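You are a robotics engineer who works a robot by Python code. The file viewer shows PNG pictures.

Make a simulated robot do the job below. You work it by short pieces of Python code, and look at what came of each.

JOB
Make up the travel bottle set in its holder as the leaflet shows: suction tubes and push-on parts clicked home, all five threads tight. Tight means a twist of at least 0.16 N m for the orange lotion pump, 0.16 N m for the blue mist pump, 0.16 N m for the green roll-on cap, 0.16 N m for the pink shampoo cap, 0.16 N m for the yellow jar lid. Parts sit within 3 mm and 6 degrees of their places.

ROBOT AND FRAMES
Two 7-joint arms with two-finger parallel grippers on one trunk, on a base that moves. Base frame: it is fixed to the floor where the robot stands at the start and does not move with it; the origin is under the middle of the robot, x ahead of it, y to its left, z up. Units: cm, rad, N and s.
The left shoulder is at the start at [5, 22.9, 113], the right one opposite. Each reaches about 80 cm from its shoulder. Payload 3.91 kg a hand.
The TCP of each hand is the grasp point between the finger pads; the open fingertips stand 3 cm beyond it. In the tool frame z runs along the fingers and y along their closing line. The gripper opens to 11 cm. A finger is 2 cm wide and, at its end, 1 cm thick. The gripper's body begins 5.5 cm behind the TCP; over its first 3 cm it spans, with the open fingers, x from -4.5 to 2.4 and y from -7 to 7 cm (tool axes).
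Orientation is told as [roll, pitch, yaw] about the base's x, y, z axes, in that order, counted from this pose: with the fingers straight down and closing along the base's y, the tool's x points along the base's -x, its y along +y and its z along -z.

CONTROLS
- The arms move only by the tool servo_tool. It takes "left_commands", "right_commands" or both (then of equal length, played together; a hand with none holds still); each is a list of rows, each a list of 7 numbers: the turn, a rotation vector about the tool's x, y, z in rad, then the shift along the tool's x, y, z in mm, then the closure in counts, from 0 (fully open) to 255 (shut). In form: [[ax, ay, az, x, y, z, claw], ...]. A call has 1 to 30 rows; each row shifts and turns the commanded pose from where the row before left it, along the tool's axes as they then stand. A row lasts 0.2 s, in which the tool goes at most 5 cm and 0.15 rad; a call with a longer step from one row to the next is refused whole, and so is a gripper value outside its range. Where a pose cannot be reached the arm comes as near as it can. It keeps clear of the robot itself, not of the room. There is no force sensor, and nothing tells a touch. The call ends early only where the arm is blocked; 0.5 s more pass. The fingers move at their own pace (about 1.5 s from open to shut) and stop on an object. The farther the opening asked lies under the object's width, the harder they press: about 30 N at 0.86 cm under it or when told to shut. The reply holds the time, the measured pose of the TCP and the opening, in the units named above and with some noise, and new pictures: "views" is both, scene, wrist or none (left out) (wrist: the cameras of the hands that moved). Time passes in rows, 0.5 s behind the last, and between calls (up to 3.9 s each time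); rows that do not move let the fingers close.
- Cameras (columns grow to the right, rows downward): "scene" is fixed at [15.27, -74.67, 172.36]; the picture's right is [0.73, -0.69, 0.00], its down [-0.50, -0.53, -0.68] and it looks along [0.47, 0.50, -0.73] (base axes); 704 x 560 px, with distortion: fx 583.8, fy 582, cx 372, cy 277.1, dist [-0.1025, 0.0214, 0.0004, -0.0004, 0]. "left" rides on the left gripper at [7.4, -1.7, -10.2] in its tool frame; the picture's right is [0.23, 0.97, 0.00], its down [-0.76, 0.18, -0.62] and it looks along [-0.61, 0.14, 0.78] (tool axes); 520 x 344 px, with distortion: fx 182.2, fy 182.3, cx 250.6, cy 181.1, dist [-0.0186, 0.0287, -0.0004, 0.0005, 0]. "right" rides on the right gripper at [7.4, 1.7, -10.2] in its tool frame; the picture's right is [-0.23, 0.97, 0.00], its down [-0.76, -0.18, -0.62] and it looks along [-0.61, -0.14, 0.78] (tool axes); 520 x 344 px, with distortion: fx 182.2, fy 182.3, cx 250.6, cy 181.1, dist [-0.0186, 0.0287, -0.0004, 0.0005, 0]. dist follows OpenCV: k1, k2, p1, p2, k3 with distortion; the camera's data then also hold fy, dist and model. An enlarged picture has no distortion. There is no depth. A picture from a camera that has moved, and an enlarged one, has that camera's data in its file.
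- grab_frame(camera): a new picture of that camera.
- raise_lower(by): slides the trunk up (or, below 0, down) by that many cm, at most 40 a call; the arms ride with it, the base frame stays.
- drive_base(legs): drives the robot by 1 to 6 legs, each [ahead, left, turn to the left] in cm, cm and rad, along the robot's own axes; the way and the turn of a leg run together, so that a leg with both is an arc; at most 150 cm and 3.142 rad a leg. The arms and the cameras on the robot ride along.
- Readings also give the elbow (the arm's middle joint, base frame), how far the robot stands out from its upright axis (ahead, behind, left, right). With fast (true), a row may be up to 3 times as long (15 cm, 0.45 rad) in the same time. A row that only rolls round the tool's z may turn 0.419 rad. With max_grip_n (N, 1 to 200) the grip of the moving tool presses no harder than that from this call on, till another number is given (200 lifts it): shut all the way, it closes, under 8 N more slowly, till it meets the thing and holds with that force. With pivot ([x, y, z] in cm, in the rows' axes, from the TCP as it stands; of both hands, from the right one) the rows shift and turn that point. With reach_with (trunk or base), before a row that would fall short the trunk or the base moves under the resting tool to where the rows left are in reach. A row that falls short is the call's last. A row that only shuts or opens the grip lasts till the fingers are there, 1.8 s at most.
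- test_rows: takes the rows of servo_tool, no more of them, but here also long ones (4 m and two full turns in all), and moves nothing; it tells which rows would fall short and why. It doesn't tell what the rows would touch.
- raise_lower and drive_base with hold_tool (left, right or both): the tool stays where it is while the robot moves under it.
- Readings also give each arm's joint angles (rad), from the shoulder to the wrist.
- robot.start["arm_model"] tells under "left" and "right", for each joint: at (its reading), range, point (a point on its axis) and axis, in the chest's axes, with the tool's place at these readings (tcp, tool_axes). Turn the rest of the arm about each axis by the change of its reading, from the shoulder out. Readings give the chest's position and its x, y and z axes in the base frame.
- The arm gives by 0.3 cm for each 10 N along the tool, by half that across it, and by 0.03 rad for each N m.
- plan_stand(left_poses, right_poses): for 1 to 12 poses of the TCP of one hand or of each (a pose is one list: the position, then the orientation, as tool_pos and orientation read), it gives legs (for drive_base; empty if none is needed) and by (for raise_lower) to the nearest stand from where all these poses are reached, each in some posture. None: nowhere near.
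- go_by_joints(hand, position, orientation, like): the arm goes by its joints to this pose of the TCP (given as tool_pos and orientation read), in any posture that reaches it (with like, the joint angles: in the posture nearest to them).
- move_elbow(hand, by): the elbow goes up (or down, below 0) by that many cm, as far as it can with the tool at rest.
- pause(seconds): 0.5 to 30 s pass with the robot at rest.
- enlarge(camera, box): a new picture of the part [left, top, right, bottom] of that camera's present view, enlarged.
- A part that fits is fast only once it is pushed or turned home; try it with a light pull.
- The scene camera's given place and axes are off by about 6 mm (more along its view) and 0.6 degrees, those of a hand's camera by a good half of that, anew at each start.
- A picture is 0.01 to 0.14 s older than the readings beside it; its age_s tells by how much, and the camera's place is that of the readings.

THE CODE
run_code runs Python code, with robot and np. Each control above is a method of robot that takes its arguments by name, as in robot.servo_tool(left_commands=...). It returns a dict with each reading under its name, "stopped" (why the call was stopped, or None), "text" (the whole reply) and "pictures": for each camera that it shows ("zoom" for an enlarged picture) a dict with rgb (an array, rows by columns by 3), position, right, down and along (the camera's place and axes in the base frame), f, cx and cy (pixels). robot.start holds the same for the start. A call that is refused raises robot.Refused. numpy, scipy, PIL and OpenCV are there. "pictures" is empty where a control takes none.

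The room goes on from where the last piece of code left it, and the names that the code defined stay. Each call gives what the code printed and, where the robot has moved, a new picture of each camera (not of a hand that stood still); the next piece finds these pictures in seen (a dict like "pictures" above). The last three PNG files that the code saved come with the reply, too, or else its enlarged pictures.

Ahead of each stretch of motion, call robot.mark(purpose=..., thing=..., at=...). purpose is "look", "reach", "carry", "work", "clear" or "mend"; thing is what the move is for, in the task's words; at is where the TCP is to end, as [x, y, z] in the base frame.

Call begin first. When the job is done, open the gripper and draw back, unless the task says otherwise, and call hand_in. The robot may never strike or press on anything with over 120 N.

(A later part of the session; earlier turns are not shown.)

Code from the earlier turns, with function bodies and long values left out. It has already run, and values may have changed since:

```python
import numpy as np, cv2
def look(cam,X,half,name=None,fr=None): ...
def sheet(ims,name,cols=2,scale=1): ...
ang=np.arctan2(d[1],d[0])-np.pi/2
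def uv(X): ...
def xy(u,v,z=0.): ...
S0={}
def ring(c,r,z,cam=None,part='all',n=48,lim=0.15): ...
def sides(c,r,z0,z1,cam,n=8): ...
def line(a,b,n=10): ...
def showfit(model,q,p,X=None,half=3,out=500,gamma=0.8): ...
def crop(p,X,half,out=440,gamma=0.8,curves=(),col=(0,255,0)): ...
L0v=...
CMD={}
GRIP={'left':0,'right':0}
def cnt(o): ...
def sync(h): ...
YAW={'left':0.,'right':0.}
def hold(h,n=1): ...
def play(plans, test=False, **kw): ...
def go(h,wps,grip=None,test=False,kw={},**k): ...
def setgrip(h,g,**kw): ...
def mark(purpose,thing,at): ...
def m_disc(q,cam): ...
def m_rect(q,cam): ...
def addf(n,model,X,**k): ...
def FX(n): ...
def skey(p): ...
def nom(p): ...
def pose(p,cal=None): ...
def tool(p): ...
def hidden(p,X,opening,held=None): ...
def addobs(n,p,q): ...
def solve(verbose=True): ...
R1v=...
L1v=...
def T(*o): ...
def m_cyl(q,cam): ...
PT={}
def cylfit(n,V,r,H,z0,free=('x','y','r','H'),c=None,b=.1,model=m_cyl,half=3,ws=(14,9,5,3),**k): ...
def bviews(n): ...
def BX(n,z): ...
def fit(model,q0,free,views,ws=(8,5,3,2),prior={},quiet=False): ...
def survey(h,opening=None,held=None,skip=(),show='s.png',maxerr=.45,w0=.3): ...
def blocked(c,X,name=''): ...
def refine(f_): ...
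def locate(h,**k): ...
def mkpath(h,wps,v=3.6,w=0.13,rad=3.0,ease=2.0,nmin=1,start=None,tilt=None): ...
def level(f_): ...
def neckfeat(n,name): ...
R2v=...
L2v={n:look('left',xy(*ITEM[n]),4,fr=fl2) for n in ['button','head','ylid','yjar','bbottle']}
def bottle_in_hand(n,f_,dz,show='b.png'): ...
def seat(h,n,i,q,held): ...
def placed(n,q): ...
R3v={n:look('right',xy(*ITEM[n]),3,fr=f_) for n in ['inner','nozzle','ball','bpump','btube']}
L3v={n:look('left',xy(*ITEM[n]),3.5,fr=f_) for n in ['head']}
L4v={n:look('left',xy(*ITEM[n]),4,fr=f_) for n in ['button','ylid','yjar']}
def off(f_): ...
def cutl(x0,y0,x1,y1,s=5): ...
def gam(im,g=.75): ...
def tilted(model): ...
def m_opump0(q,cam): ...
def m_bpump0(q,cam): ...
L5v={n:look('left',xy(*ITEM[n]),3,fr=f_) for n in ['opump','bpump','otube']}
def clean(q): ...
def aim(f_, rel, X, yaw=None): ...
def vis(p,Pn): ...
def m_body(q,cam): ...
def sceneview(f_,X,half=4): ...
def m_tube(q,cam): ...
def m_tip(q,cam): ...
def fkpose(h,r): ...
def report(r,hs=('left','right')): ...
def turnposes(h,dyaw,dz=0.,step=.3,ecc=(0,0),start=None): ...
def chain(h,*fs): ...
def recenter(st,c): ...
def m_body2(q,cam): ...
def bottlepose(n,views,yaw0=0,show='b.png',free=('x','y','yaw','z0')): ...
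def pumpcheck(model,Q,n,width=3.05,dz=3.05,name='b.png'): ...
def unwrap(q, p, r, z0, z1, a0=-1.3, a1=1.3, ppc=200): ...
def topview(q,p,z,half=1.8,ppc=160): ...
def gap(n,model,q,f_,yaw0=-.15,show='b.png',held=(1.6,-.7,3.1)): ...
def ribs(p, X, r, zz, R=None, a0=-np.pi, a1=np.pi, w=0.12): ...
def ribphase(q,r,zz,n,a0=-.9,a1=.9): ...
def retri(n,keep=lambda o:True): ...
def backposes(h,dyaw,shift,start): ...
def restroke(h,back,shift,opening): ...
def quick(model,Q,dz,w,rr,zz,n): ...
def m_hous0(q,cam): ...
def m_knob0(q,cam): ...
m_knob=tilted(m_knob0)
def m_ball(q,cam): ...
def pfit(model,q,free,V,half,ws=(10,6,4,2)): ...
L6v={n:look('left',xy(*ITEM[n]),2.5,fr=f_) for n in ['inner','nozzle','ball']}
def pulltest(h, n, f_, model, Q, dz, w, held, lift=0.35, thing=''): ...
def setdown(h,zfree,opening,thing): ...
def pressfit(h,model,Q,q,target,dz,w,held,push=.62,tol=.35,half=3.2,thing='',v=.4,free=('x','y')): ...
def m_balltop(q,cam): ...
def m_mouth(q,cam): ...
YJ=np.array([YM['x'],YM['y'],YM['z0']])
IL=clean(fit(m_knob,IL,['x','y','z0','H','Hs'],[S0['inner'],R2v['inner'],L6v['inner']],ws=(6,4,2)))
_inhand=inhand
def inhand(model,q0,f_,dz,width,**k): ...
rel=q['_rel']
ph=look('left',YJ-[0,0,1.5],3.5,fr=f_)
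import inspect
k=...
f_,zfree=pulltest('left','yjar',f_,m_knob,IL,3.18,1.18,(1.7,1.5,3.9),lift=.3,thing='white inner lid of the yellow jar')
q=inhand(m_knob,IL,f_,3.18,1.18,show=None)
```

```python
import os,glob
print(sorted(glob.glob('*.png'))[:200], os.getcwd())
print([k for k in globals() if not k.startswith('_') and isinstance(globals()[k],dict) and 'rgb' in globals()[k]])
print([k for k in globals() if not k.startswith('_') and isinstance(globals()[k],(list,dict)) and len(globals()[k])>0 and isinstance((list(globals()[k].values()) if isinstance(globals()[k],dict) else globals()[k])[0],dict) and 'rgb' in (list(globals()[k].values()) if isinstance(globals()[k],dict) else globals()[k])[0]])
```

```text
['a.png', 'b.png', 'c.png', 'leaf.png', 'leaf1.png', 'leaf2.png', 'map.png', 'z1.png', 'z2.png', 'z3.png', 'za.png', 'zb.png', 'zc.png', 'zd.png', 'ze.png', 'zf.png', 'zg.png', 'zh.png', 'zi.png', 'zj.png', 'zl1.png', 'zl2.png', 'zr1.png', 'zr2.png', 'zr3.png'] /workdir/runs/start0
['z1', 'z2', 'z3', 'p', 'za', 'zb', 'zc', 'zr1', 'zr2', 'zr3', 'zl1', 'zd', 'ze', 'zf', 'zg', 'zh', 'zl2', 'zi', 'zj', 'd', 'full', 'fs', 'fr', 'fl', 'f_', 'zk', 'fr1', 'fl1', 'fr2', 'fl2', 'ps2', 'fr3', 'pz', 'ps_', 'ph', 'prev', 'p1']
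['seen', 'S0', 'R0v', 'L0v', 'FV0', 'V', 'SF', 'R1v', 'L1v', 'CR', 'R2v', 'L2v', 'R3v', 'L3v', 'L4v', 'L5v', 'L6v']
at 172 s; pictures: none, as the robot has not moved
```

View /workdir/runs/start0/leaf1.png

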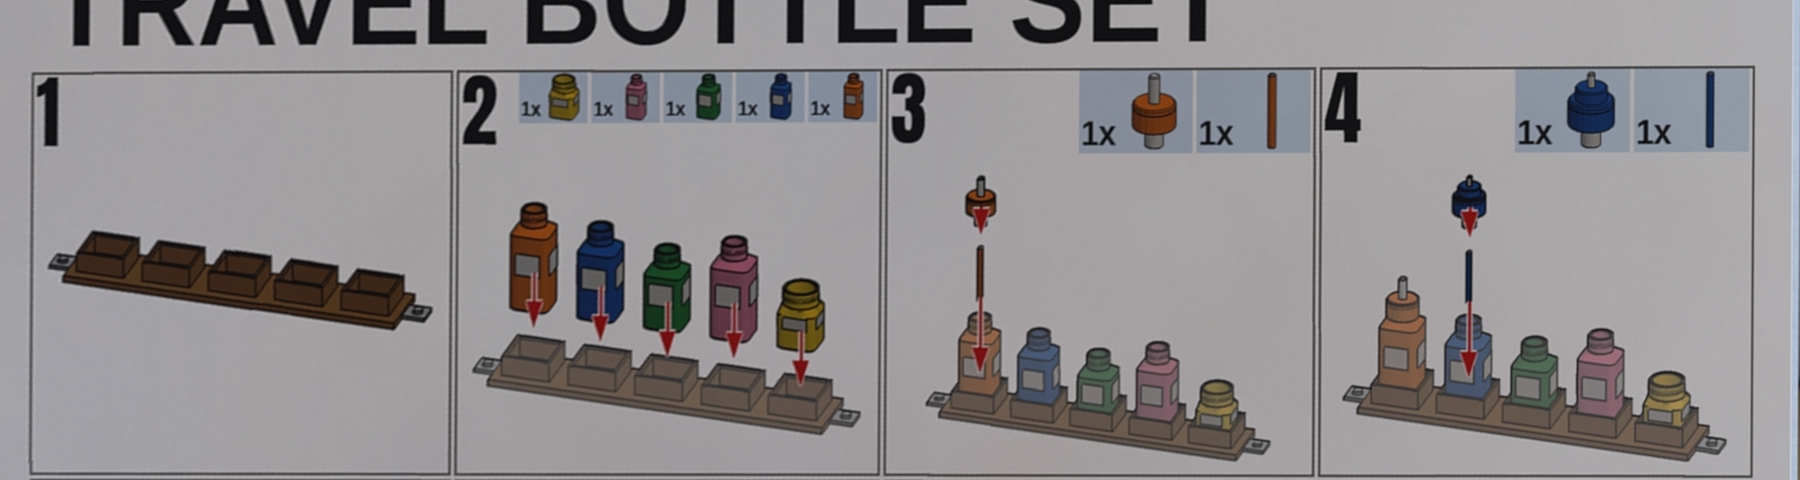

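View /workdir/runs/start0/leaf2.png

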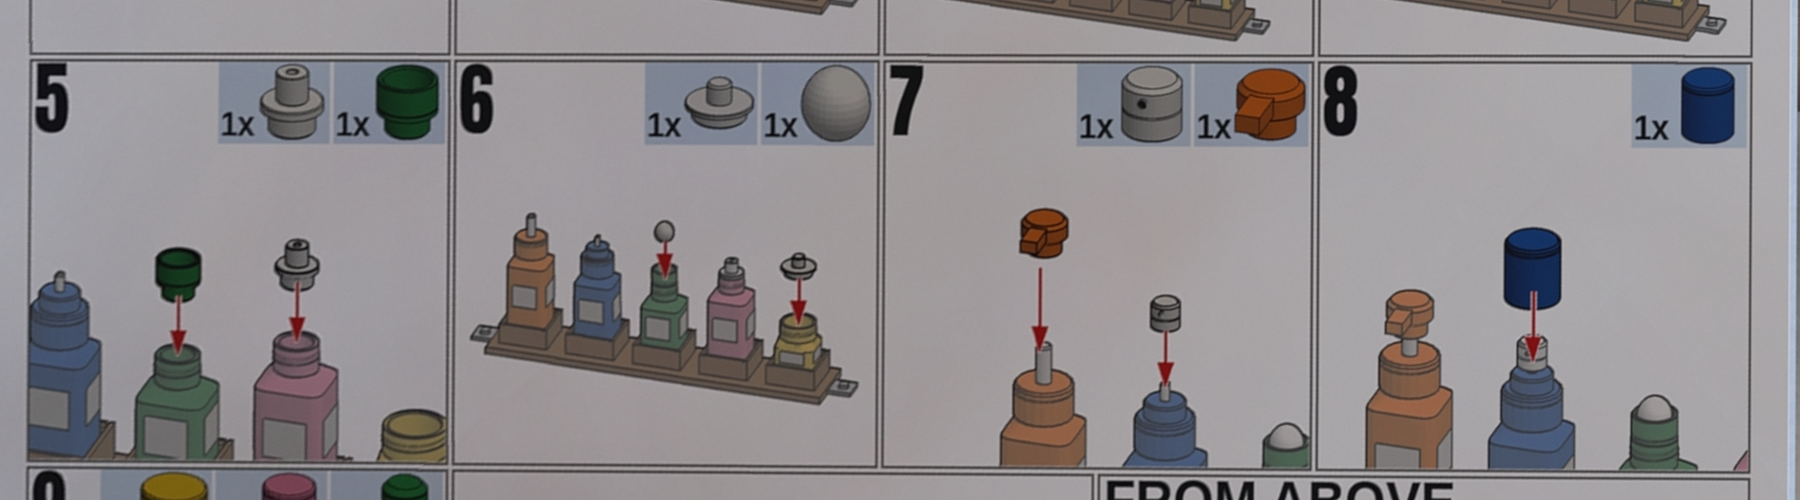

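View /workdir/runs/start0/leaf.png

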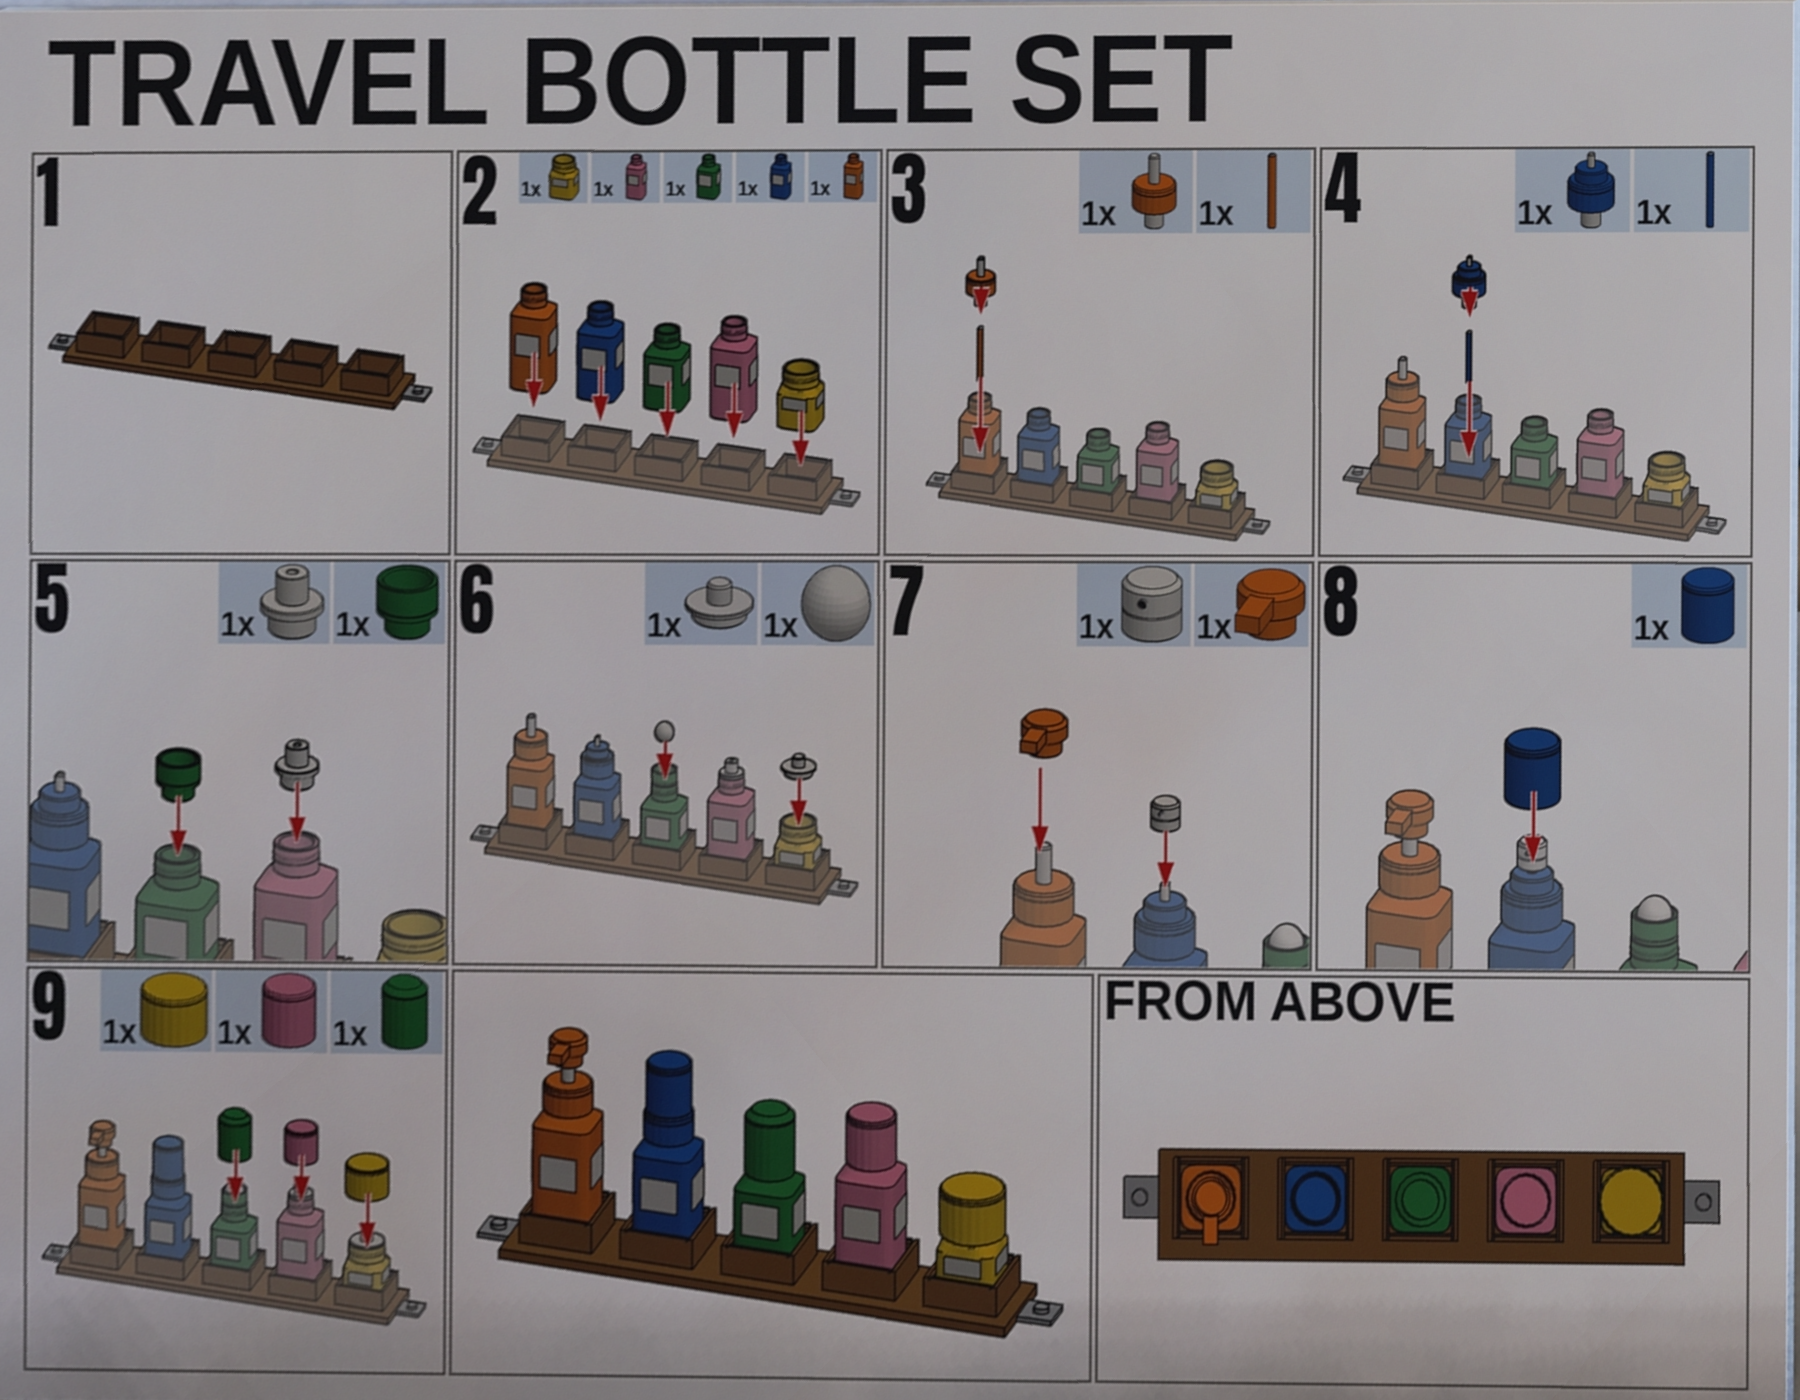

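```python
t0=CMD['left'][1].copy()
mark('work','white inner lid: seat it in the yellow jar',np.r_[t0[:2],zfree-.8])
r=go('left',[(np.r_[t0[:2],zfree-.8],None)],v=.35,ease=1)
f_=locate('left',held=(1.7,1.5,3.9),show=None)
q=inhand(m_knob,IL,f_,3.18,1.18,show=None);print(uv(q['_X']))
r=setdown('left',zfree-.03,2.8,'white inner lid')
print(list(S0.keys()),list(L0v.keys()),list(L1v.keys()),list(L2v.keys()),list(L3v.keys()),list(L4v.keys()),list(L5v.keys()),list(L6v.keys()),list(R1v.keys()),list(R2v.keys()),list(R3v.keys()))
```

```text
t 173.3  left: cmd [74.48, -37.09, 88.15] yaw 0.000 | fk-cmd [-0.21, -0.03, 0.73] mrad [-5.0, -5.0, 1.0] | read-cmd [-0.12, 0.13, 0.83] mrad [-3.0, -5.0, 3.0] | open 1.07 q7 -1.829 chest z 113.01
left marks: ['sieve1', 'lab0', 'lab1', 'lab2', 'lab3', 'lab4']
  left true uvz [74.498, -37.048, 88.971] true-cmd [0.02, 0.044, 0.817] rot mrad [-4.8, -5.3, 1.1] tilt mrad [5.3, -4.8] yaw 0.0011 corr [-0.02, -0.07, 0.04] sd [0.01, 0.01, 0.01]
{'x': 62.856, 'y': -54.289, 'z0': 85.891, '_err': 0.217, '_n': 49.0}
  part uvz [74.326, -37.064, 85.891] in tool [0.189, -0.002, 3.079]
[ 74.33 -37.06  85.89]
t 174.6  left: cmd [74.48, -37.09, 88.88] yaw 0.000 | fk-cmd [-0.07, 0.04, 0.04] mrad [-4.0, -3.0, 2.0] | read-cmd [-0.11, 0.1, 0.08] mrad [-3.0, -5.0, 3.0] | open 2.87 q7 -1.827 chest z 113.03
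['obottle', 'bbottle', 'gbottle', 'pbottle', 'yjar', 'ylid', 'head', 'button', 'gcap', 'overcap', 'pcap', 'inner', 'opump', 'otube', 'bpump', 'btube', 'housing', 'nozzle', 'ball', 'pk0', 'pk1', 'pk2', 'pk3', 'pk4', 'glass', 'redsp', 'whsp'] ['obottle', 'yjar', 'ylid', 'gcap', 'redsp', 'opump', 'gbottle', 'pk0', 'pk1'] ['pk0', 'pk1', 'pk2', 'pk3', 'pk4', 'overcap', 'pcap', 'opump', 'otube', 'bpump', 'btube', 'bbottle', 'obottle', 'head', 'button', 'ylid'] ['button', 'head', 'ylid', 'yjar', 'bbottle'] ['head'] ['button', 'ylid', 'yjar'] ['opump', 'bpump', 'otube'] ['inner', 'nozzle', 'ball'] ['pk0', 'pk1', 'pk2', 'pk3', 'pk4', 'overcap', 'pcap', 'bpump', 'btube', 'housing', 'nozzle', 'ball'] ['inner', 'gcap', 'opump', 'otube', 'btube', 'housing', 'nozzle', 'ball'] ['inner', 'nozzle', 'ball', 'bpump', 'btube']
at 175 s; pictures: scene, left, 1046_zoom.png, 1047_zoom.png, 1048_zoom.png
```

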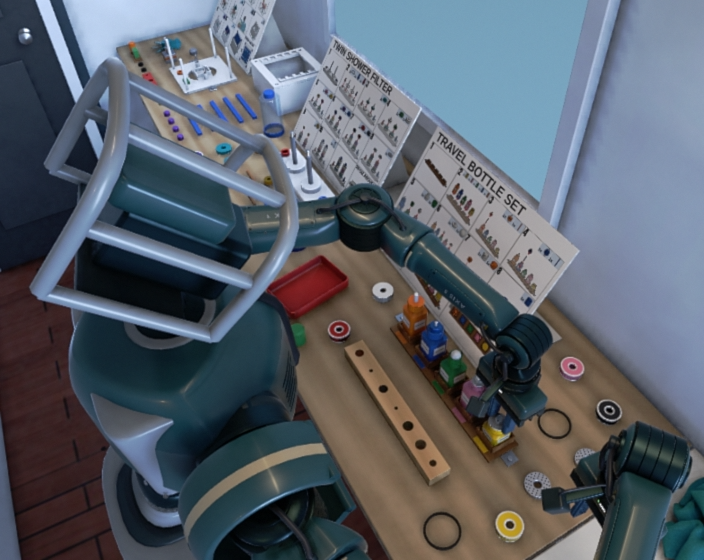

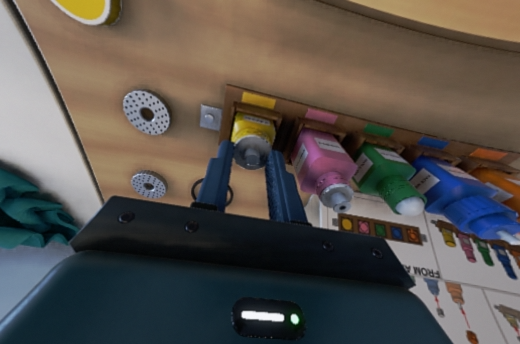

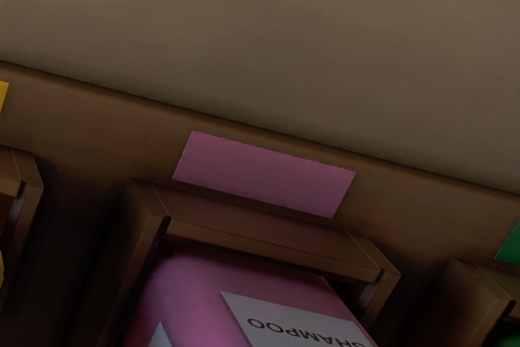

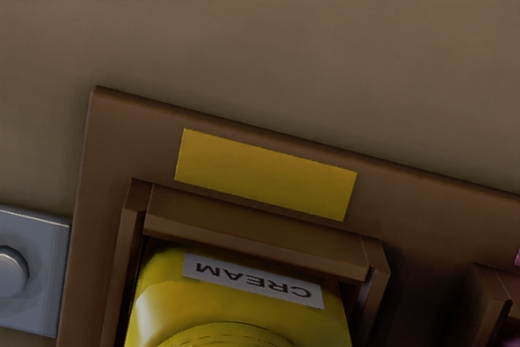

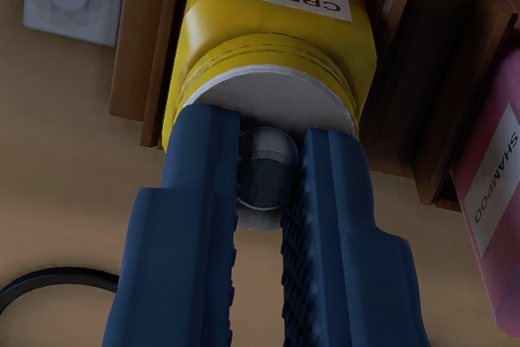

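```python
f_=locate('left',held=None,show=None)
X=xy(74.35,-37.05,85.9)
ph=look('left',X,3.2,fr=f_);nom(ph);ps2=sceneview(f_,X,4)
sheet([crop(ph,X,3,out=700),crop(ps2,X,3,out=700)],'a.png',2)
Xh=xy(73.0,21.9,80.9)
sheet([crop(p,Xh,3.5,out=450) for p in (S0['head'],L1v['head'],L2v['head'],L3v['head'])],'b.png',4)
for p in (S0['head'],L1v['head'],L2v['head'],L3v['head']): print(uv(p['position']).round(1))
Xb=xy(68.4,43.7,80.7)
sheet([crop(p,Xb,2.5,out=450) for p in (S0['button'],L1v['button'],L2v['button'],L4v['button'])],'c.png',4)
for p in (S0['button'],L1v['button'],L2v['button'],L4v['button']): print(uv(p['position']).round(1))
```

```text
left marks: ['sieve1', 'lab0', 'lab1', 'lab2', 'lab3', 'lab4']
  left true uvz [74.503, -37.077, 88.951] true-cmd [0.025, 0.015, 0.067] rot mrad [-4.1, -4.4, 0.3] tilt mrad [4.4, -4.1] yaw 0.0003 corr [-0.02, -0.07, 0.03] sd [0.01, 0.01, 0.01]
[ 33.3 -68.6 172.4]
[ 61.   -6.6 120.1]
[ 51.2  19.3 107.1]
[72.2  5.8 97.1]
[ 33.3 -68.6 172.4]
[ 61.   -6.6 120.1]
[ 51.2  19.3 107.1]
[ 51.8  38.1 100.6]
at 175 s; pictures: a.png, b.png, c.png
```

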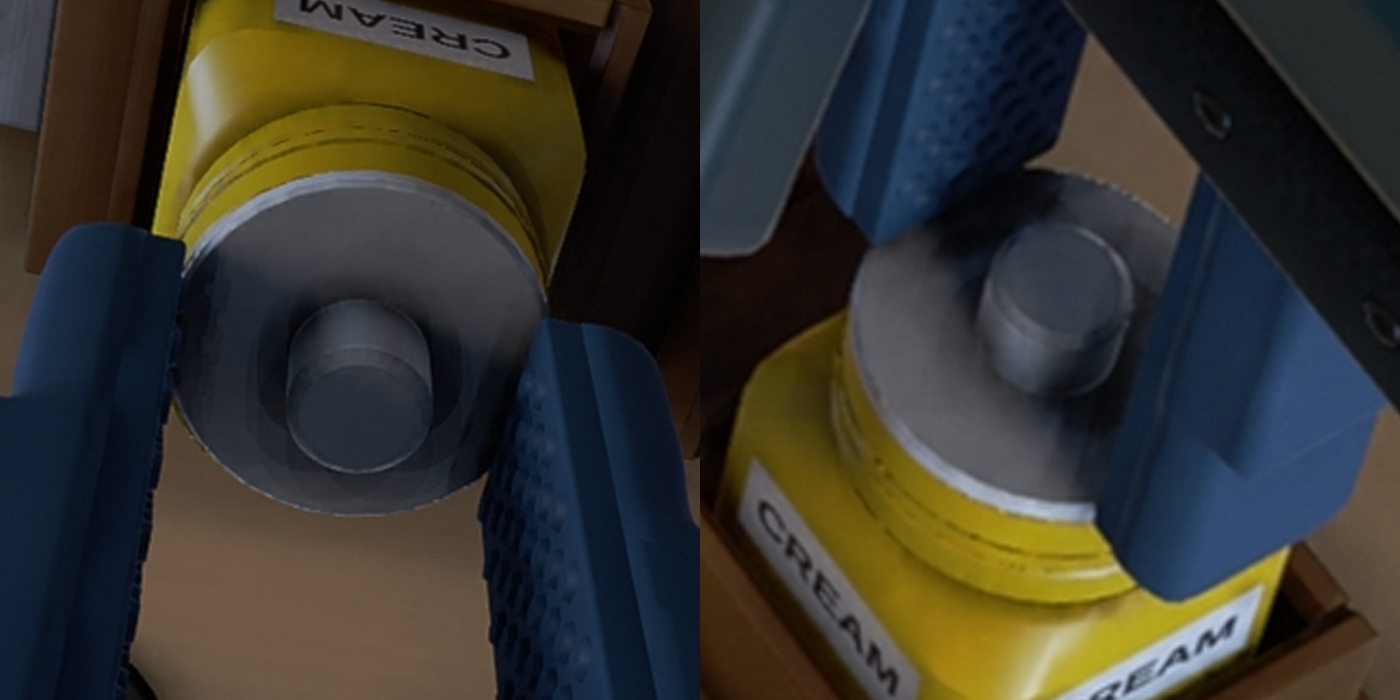

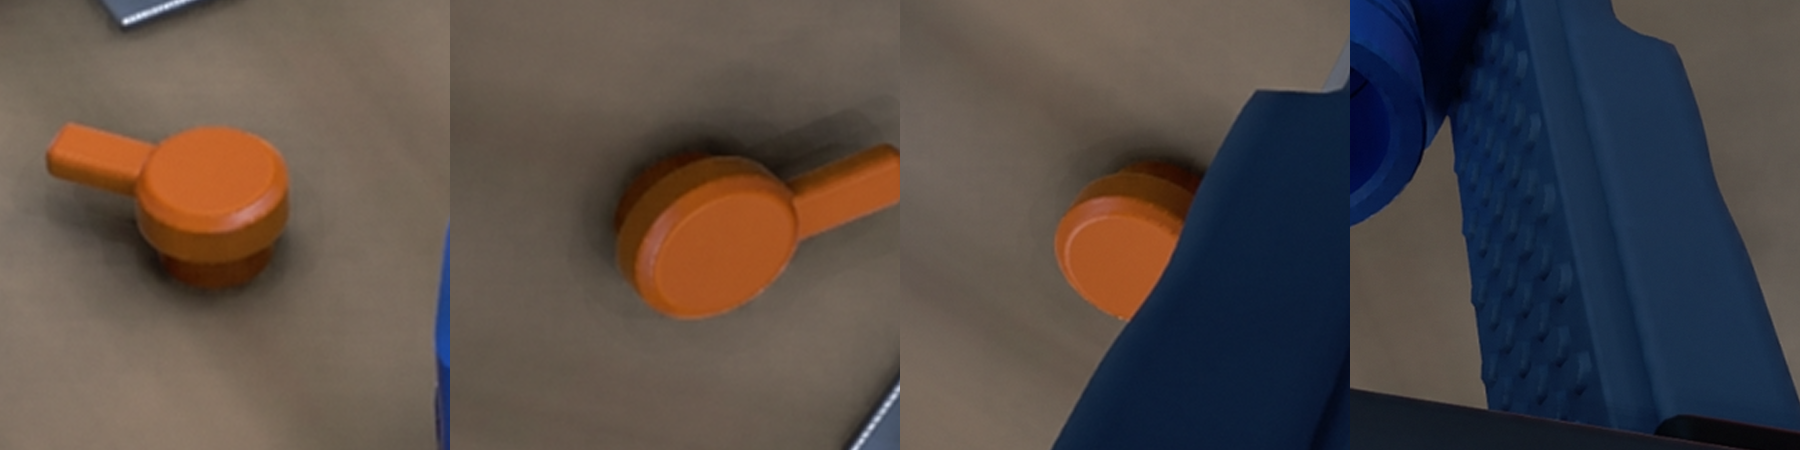

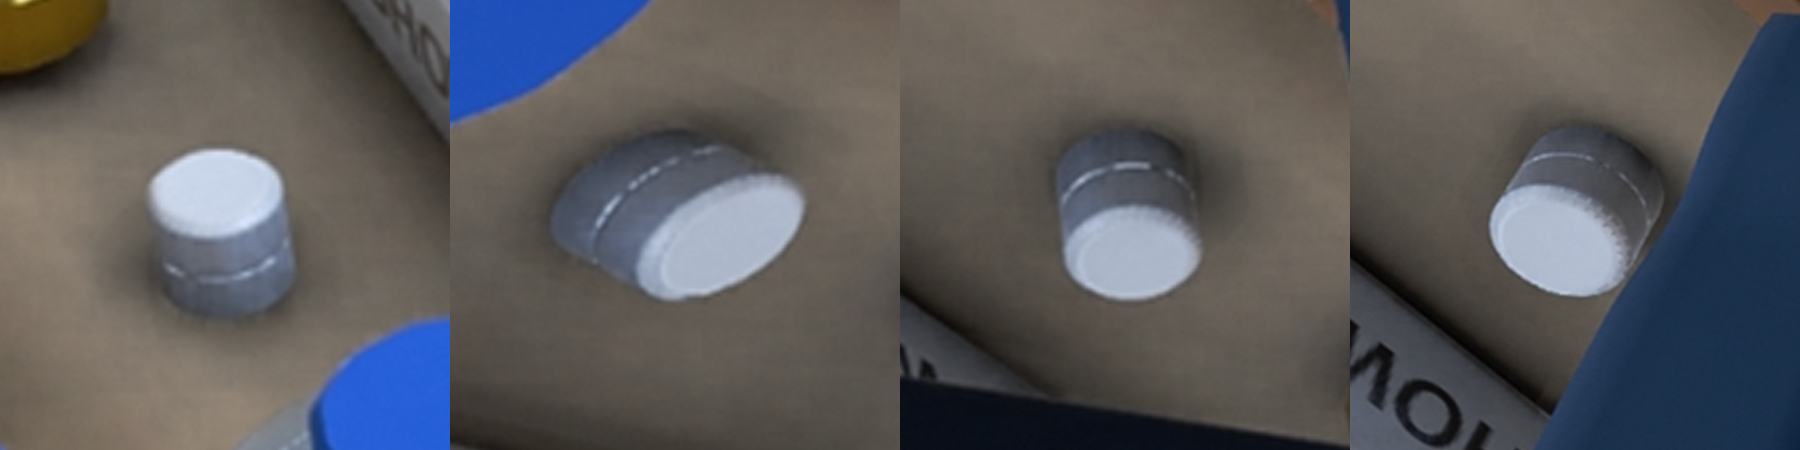

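```python
def _head(q,cam):
    c=(q['x'],q['y']);z0=q['z0'];b=q['b'];r=q['r'];H=q['H'];d=np.array([np.cos(q['yaw']),np.sin(q['yaw']),0]);s=np.array([-d[1],d[0],0]);o=np.array([c[0],c[1],z0])
    def cut(cv,w=q['wn']+.12):
        Pn,T,k=cv;e=Pn-o;m=~((e@d>0)&(abs(e@s)<w));return Pn[m],T[m],(k[m] if np.ndim(k) else k)
    out=[cut(ring(c,r,z0+q['H1'],cam,'near',lim=.3)),cut(sides(c,r,z0+q['H1']+.08,z0+H-b-.08,cam,n=4),.9),cut(ring(c,r-b,z0+H,cam,'near',lim=.3),0)]
    v=cam-o;el=np.arctan2(v[2],np.hypot(v[0],v[1]))
    out.append(cut(ring(c,r,z0+H-b,cam,'far',lim=.3) if el>.8 else ring(c,r-b,z0+H,cam,'far',lim=.3)))
    if el<1.0: out.append(cut(ring(c,q['rl'],z0,cam,'near',lim=.5),.6))
    for sg in(1,-1):
        P0=o+sg*s*q['wn'];z=q['n0'] if (cam-P0)@(sg*s)>0 else q['n1']
        out.append(line(P0+d*(r+.35)+[0,0,z],P0+d*(q['L']-.12)+[0,0,z],10))
    P0=o+d*q['L'];z=q['n0'] if (cam-P0)@d>0 else q['n1']
    out.append(line(P0-s*(q['wn']-.1)+[0,0,z],P0+s*(q['wn']-.1)+[0,0,z],5))
    return [cv for cv in out if len(cv[0])]
m_head=tilted(_head)
c=xy(73.0,21.9)
HD=dict(x=c[0],y=c[1],z0=80.05,H=1.7,H1=.85,r=1.175,b=.17,rl=.88,yaw=ang+np.radians(125),wn=.35,n0=.95,n1=1.5,L=2.6,tx=0,ty=0)
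vs=[S0['head'],L1v['head']]
q=fit(m_head,HD,['x','y','z0','yaw'],vs,ws=(14,8,4,2))
q=fit(m_head,clean(q),['x','y','z0','yaw','H','H1','r','b','rl','wn','n0','n1','L'],vs,ws=(6,4,3,2))
print(uv([q['x'],q['y'],q['z0']]),np.degrees(q['yaw']-ang))
sheet([showfit(m_head,q,p,half=3.5,out=600) for p in vs+[L2v['head']]],'b.png',3)
```

```text
Traceback (most recent call last):
  File "code99", line 19, in <module>
    q=fit(m_head,HD,['x','y','z0','yaw'],vs,ws=(14,8,4,2))
IndexError: boolean index did not match indexed array along axis 0; size of axis is 200 but size of corresponding boolean axis is 195
at 175 s; pictures: none, as the robot has not moved
```

```python
t=ring((0,0),1,0,np.array([5,0,5.]),'near');print([np.shape(a) for a in t],t[2][:5]); t=line(np.zeros(3),np.ones(3),4);print([np.shape(a) for a in t],t[2])
def _head(q,cam):
    c=(q['x'],q['y']);z0=q['z0'];b=q['b'];r=q['r'];H=q['H'];d=np.array([np.cos(q['yaw']),np.sin(q['yaw']),0]);s=np.array([-d[1],d[0],0]);o=np.array([c[0],c[1],z0])
    def cut(cv,w=q['wn']+.12):
        Pn,T,k=cv;e=Pn-o;return Pn,T,k&~((e@d>0)&(abs(e@s)<w))
    out=[cut(ring(c,r,z0+q['H1'],cam,'near',lim=.3)),cut(sides(c,r,z0+q['H1']+.08,z0+H-b-.08,cam,n=4),.9),cut(ring(c,r-b,z0+H,cam,'near',lim=.3),0)]
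    v=cam-o;el=np.arctan2(v[2],np.hypot(v[0],v[1]))
    out.append(cut(ring(c,r,z0+H-b,cam,'far',lim=.3) if el>.8 else ring(c,r-b,z0+H,cam,'far',lim=.3)))
    a=cut(ring(c,q['rl'],z0,cam,'near',lim=.5),.6);out.append((a[0],a[1],a[2]&(el<1.0)))
    for sg in(1,-1):
        P0=o+sg*s*q['wn'];z=q['n0'] if (cam-P0)@(sg*s)>0 else q['n1']
        out.append(line(P0+d*(r+.35)+[0,0,z],P0+d*(q['L']-.12)+[0,0,z],10))
    P0=o+d*q['L'];z=q['n0'] if (cam-P0)@d>0 else q['n1']
    out.append(line(P0-s*(q['wn']-.1)+[0,0,z],P0+s*(q['wn']-.1)+[0,0,z],5))
    return out
m_head=tilted(_head)
q=fit(m_head,HD,['x','y','z0','yaw'],vs,ws=(14,8,4,2))
q=fit(m_head,clean(q),['x','y','z0','yaw','H','H1','r','b','rl','wn','n0','n1','L'],vs,ws=(6,4,3,2))
print(uv([q['x'],q['y'],q['z0']]),np.degrees(q['yaw']-ang))
sheet([showfit(m_head,q,p,half=3.5,out=600) for p in vs+[L2v['head']]],'b.png',3)
```

```text
[(48, 3), (48, 3), (48,)] [ True  True  True  True  True]
[(4, 3), (4, 3), (4,)] [ True  True  True  True]
{'x': 76.209, 'y': 3.536, 'z0': 80.067, 'yaw': 1.976, '_err': 0.305, '_n': 193.0}
{'x': 76.232, 'y': 3.561, 'z0': 80.056, 'H': 1.667, 'H1': 0.812, 'r': 1.18, 'b': 0.168, 'rl': 0.879, 'yaw': 2.01, 'wn': 0.429, 'n0': 1.105, 'n1': 1.462, 'L': 2.659, '_err': 0.083, '_n': 192.0}
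[72.99 22.3  80.06] 129.4841963311705
at 175 s; pictures: b.png
```

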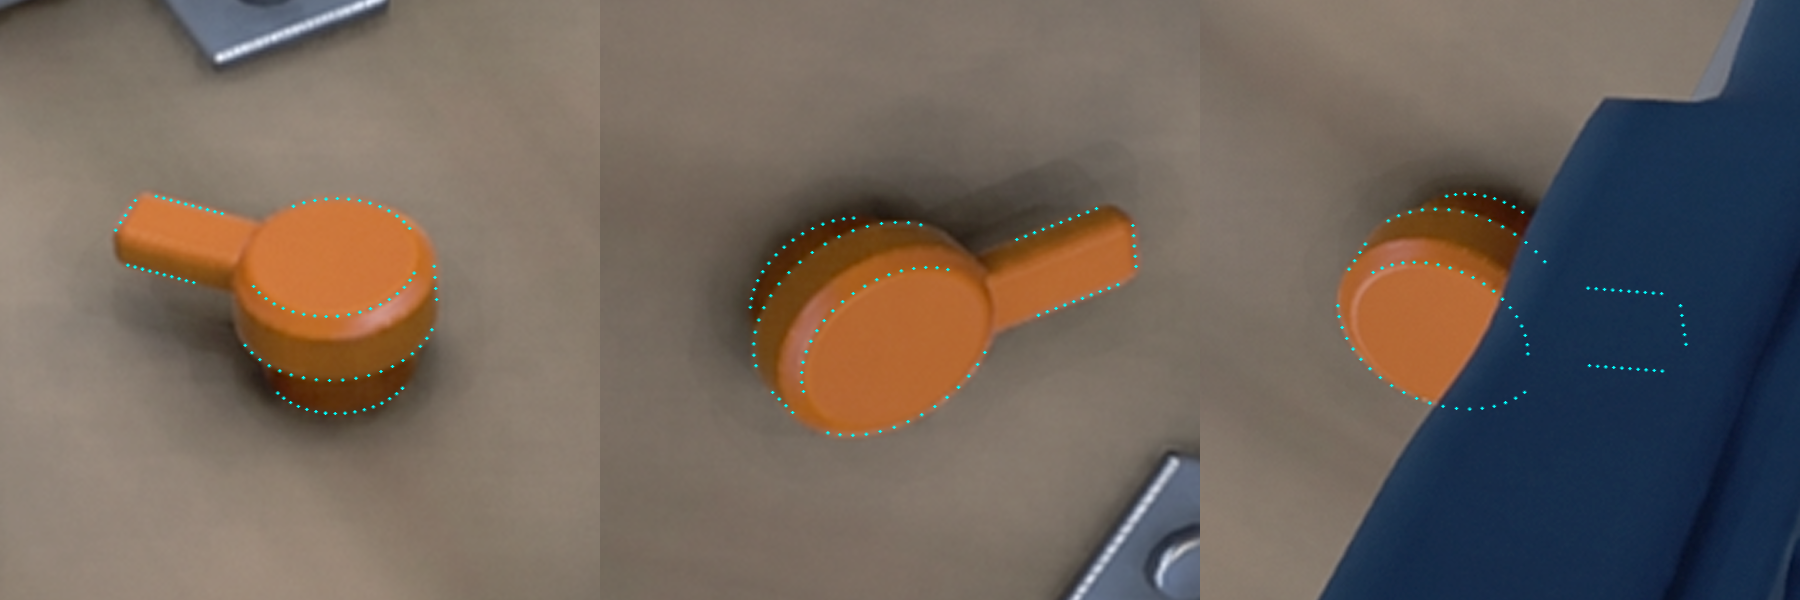

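```python
HD=clean(q)
g=xy(64.7,25.05);pg=S0['glass']
def circ(c,r,z,n=40): a=np.linspace(0,2*np.pi,n);return np.stack([c[0]+r*np.cos(a),c[1]+r*np.sin(a),z+0*a],1)
im1=crop(pg,g+[0,0,87],9,out=600,curves=[circ(g,2.97,z) for z in(80.1,88.4,91,93)])
R,t=tool(f_)
def box(x0,x1,y,z): return np.array([t+R@np.array(v) for v in[(x0,-y,z),(x1,-y,z),(x1,y,z),(x0,y,z),(x0,-y,z)]])
def dense(P,n=15): return np.concatenate([np.linspace(a,b,n) for a,b in zip(P[:-1],P[1:])])
pz=look('scene',t+[0,0,8],12);nom(pz)
im2=crop(pz,t+[0,0,8],12,out=900,gamma=.6,curves=[dense(box(-4.5,2.4,7,z)) for z in(-5.5,-8.5)])
sheet([im1],'a.png',1);sheet([im2],'b.png',1)
```

```text
at 175 s; pictures: a.png, b.png
```

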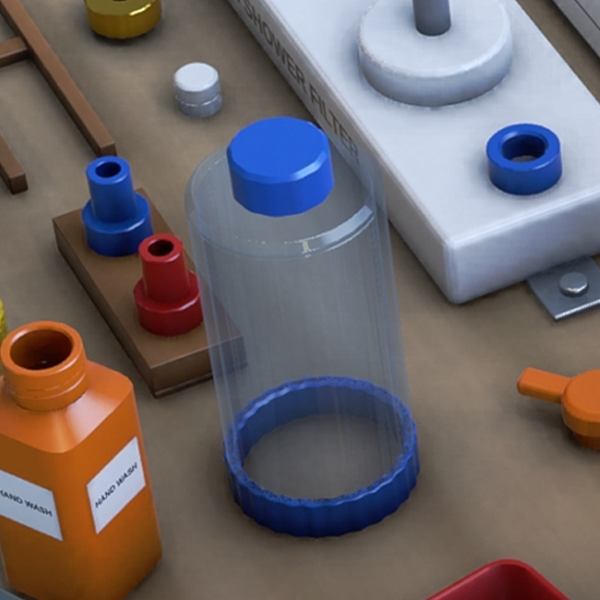

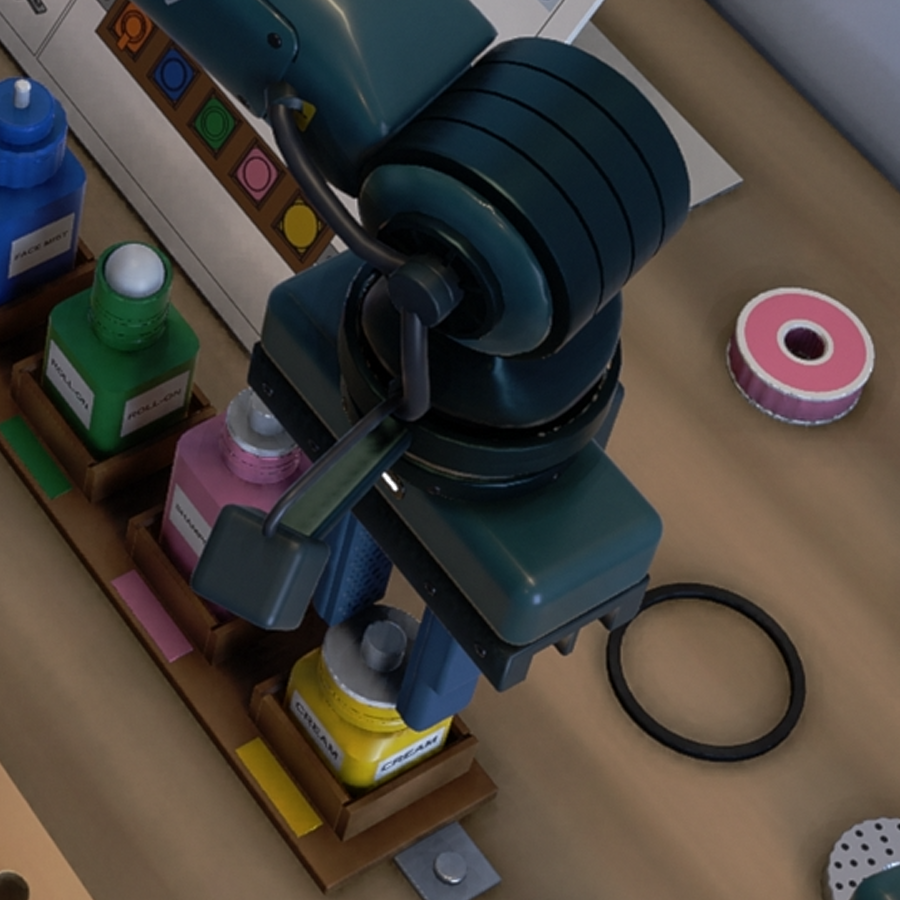

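```python
Xh=np.array([HD['x'],HD['y'],HD['z0']]);yh=np.radians(155)
t0=CMD['left'][1]
wps=[(np.r_[t0[:2],97.5],0.),(xy(73.3,18,97.5),yh-.15),(np.r_[Xh[:2],94],yh),(np.r_[Xh[:2],87],yh)]
r=go('left',wps,grip=cnt(4.2),test=True,w=.3,rad=4)
print(r['text'] if isinstance(r,dict) else r)
ps=mkpath('left',wps,w=.3,rad=4);print(len(ps));print([np.r_[uv(p[1]),p[2]].round(1).tolist() for p in ps])
```

```text
23 rows: every row is in reach
None
23
[[74.5, -37.1, 89.8, 0.0], [74.5, -37.1, 92.4, 0.0], [74.5, -36.6, 95.9, 0.0], [74.4, -33.6, 97.5, 0.2], [74.3, -30.1, 97.5, 0.3], [74.3, -26.6, 97.5, 0.5], [74.2, -23.0, 97.5, 0.7], [74.1, -19.5, 97.5, 0.8], [74.0, -16.0, 97.5, 1.0], [74.0, -12.4, 97.5, 1.1], [73.9, -8.9, 97.5, 1.3], [73.8, -5.4, 97.5, 1.5], [73.7, -1.9, 97.5, 1.6], [73.6, 1.7, 97.5, 1.8], [73.6, 5.2, 97.5, 2.0], [73.5, 8.7, 97.5, 2.1], [73.4, 12.3, 97.5, 2.3], [73.3, 15.8, 97.4, 2.5], [73.2, 19.1, 96.4, 2.6], [73.0, 21.6, 94.0, 2.7], [73.0, 22.3, 90.5, 2.7], [73.0, 22.3, 87.9, 2.7], [73.0, 22.3, 87.0, 2.7]]
at 175 s; pictures: scene
```

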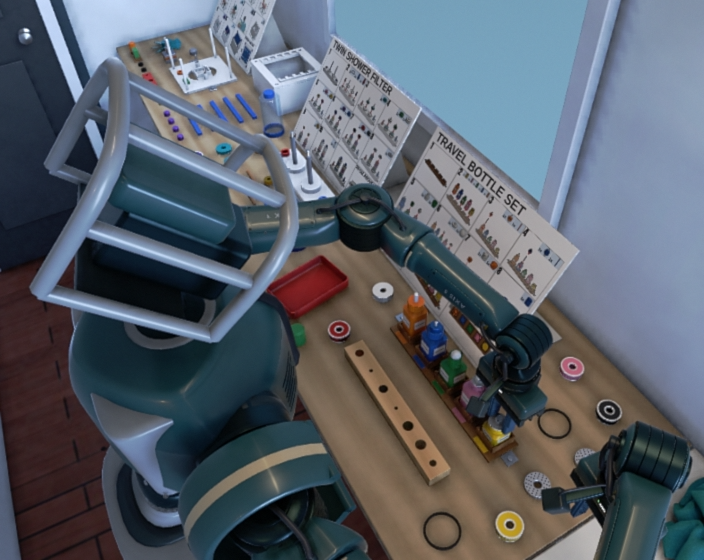

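```python
mark('reach','orange pump head',np.r_[Xh[:2],83.3])
r=go('left',wps,grip=cnt(4.2),w=.14,rad=4)
f_=locate('left',held=None,show=None)
ph=look('left',Xh+[0,0,1],3.8,fr=f_);nom(ph);ph['hide']=(4.2,None)
q=fit(m_head,HD,['x','y','yaw'],[ph],ws=(12,8,4,2));print(uv([q['x'],q['y'],q['z0']]),np.degrees(q['yaw']-ang))
Xb=xy(68.4,43.7,80.7);pb=look('left',Xb,3,fr=f_);nom(pb)
sheet([showfit(m_head,q,ph,half=3.5,out=600),crop(pb,Xb,2.5,out=600)],'b.png',2)
```

```text
t 180.3  left: cmd [72.99, 22.3, 87.0] yaw 2.705 | fk-cmd [0.01, -0.04, 0.04] mrad [3.0, -3.0, -0.0] | read-cmd [0.06, 0.05, 0.0] mrad [2.0, -3.0, -2.0] | open 4.15 q7 -0.079 chest z 113.15
left marks: ['redsp']
  left true uvz [73.161, 22.368, 86.966] true-cmd [0.176, 0.072, -0.034] rot mrad [2.1, -5.3, -2.0] tilt mrad [5.3, 2.1] yaw 2.7033 corr [0.04, -0.03, 0.0] sd [0.07, 0.06, 0.05]
{'x': 76.239, 'y': 3.535, 'yaw': 2.018, '_err': 0.376, '_n': 83.0}
[73.   22.27 80.06] 129.94707508576914
at 180 s; pictures: scene, left, b.png
```

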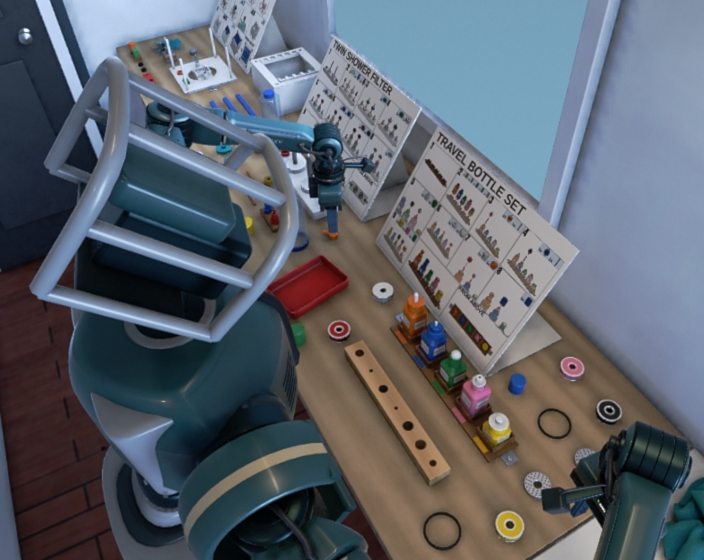

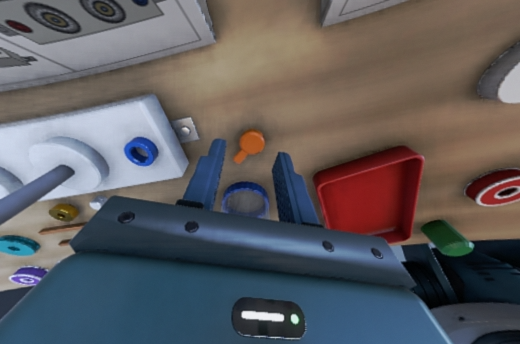

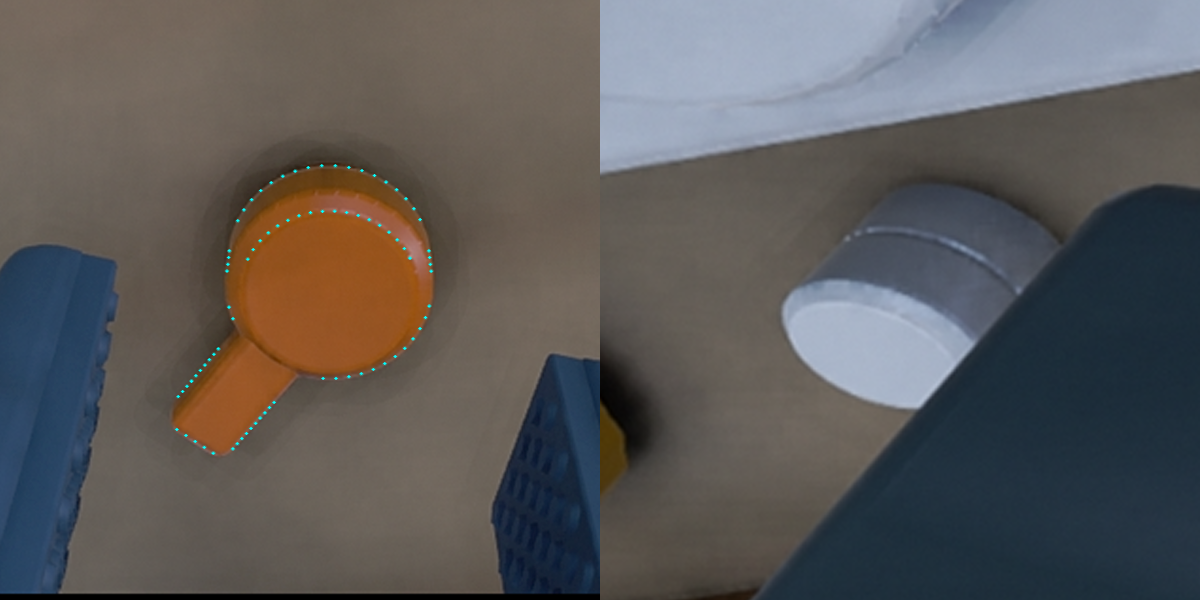

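```python
LB1=pb
Xh=np.array([q['x'],q['y'],q['z0']]);HD.update(x=q['x'],y=q['y'],yaw=q['yaw'])
tg=aim(f_,np.array([-.05,0,3.12]),Xh);print(uv(tg))
mark('reach','orange pump head',tg)
ps=mkpath('left',[(tg+[0,0,1.2],None),(tg,None)],v=1.6,rad=.5,ease=1)
r=play({'left':(ps+[ps[-1]]*2,[cnt(3.6)]*(len(ps)+1)+[255])})
f_=locate('left',held=(1.25,1.4,3.3),show=None)
q=inhand(m_head,HD,f_,3.12,2.36,free=('x','y','yaw'),half=3.4,show=None);print(np.degrees(q['yaw']-ang))
sheet([showfit(m_head,q,p,half=3.4,out=600) for p in(q['_p'],sceneview(f_,q['_X']+[0,0,1]))],'b.png',2)
```

```text
[72.85 22.17 83.21]
t 182.1  left: cmd [72.85, 22.17, 83.21] yaw 2.705 | fk-cmd [0.0, -0.02, 0.13] mrad [3.0, -3.0, -0.0] | read-cmd [0.12, 0.04, 0.15] mrad [5.0, -2.0, -2.0] | open 2.27 q7 -0.072 chest z 113.14
left marks: []
  left true uvz [73.048, 22.35, 83.23] true-cmd [0.197, 0.176, 0.02] rot mrad [3.5, -2.1, -3.2] tilt mrad [2.1, 3.5] yaw 2.7020 corr [0.0, 0.0, 0.0] sd [0.09, 0.09, 0.09]
{'x': 76.333, 'y': 3.613, 'yaw': 2.006, '_err': 0.434, '_n': 48.0}
  part uvz [73.071, 22.372, 80.11] in tool [0.01, -0.017, 3.12]
129.27607274778208
at 182 s; pictures: scene, left, b.png
```

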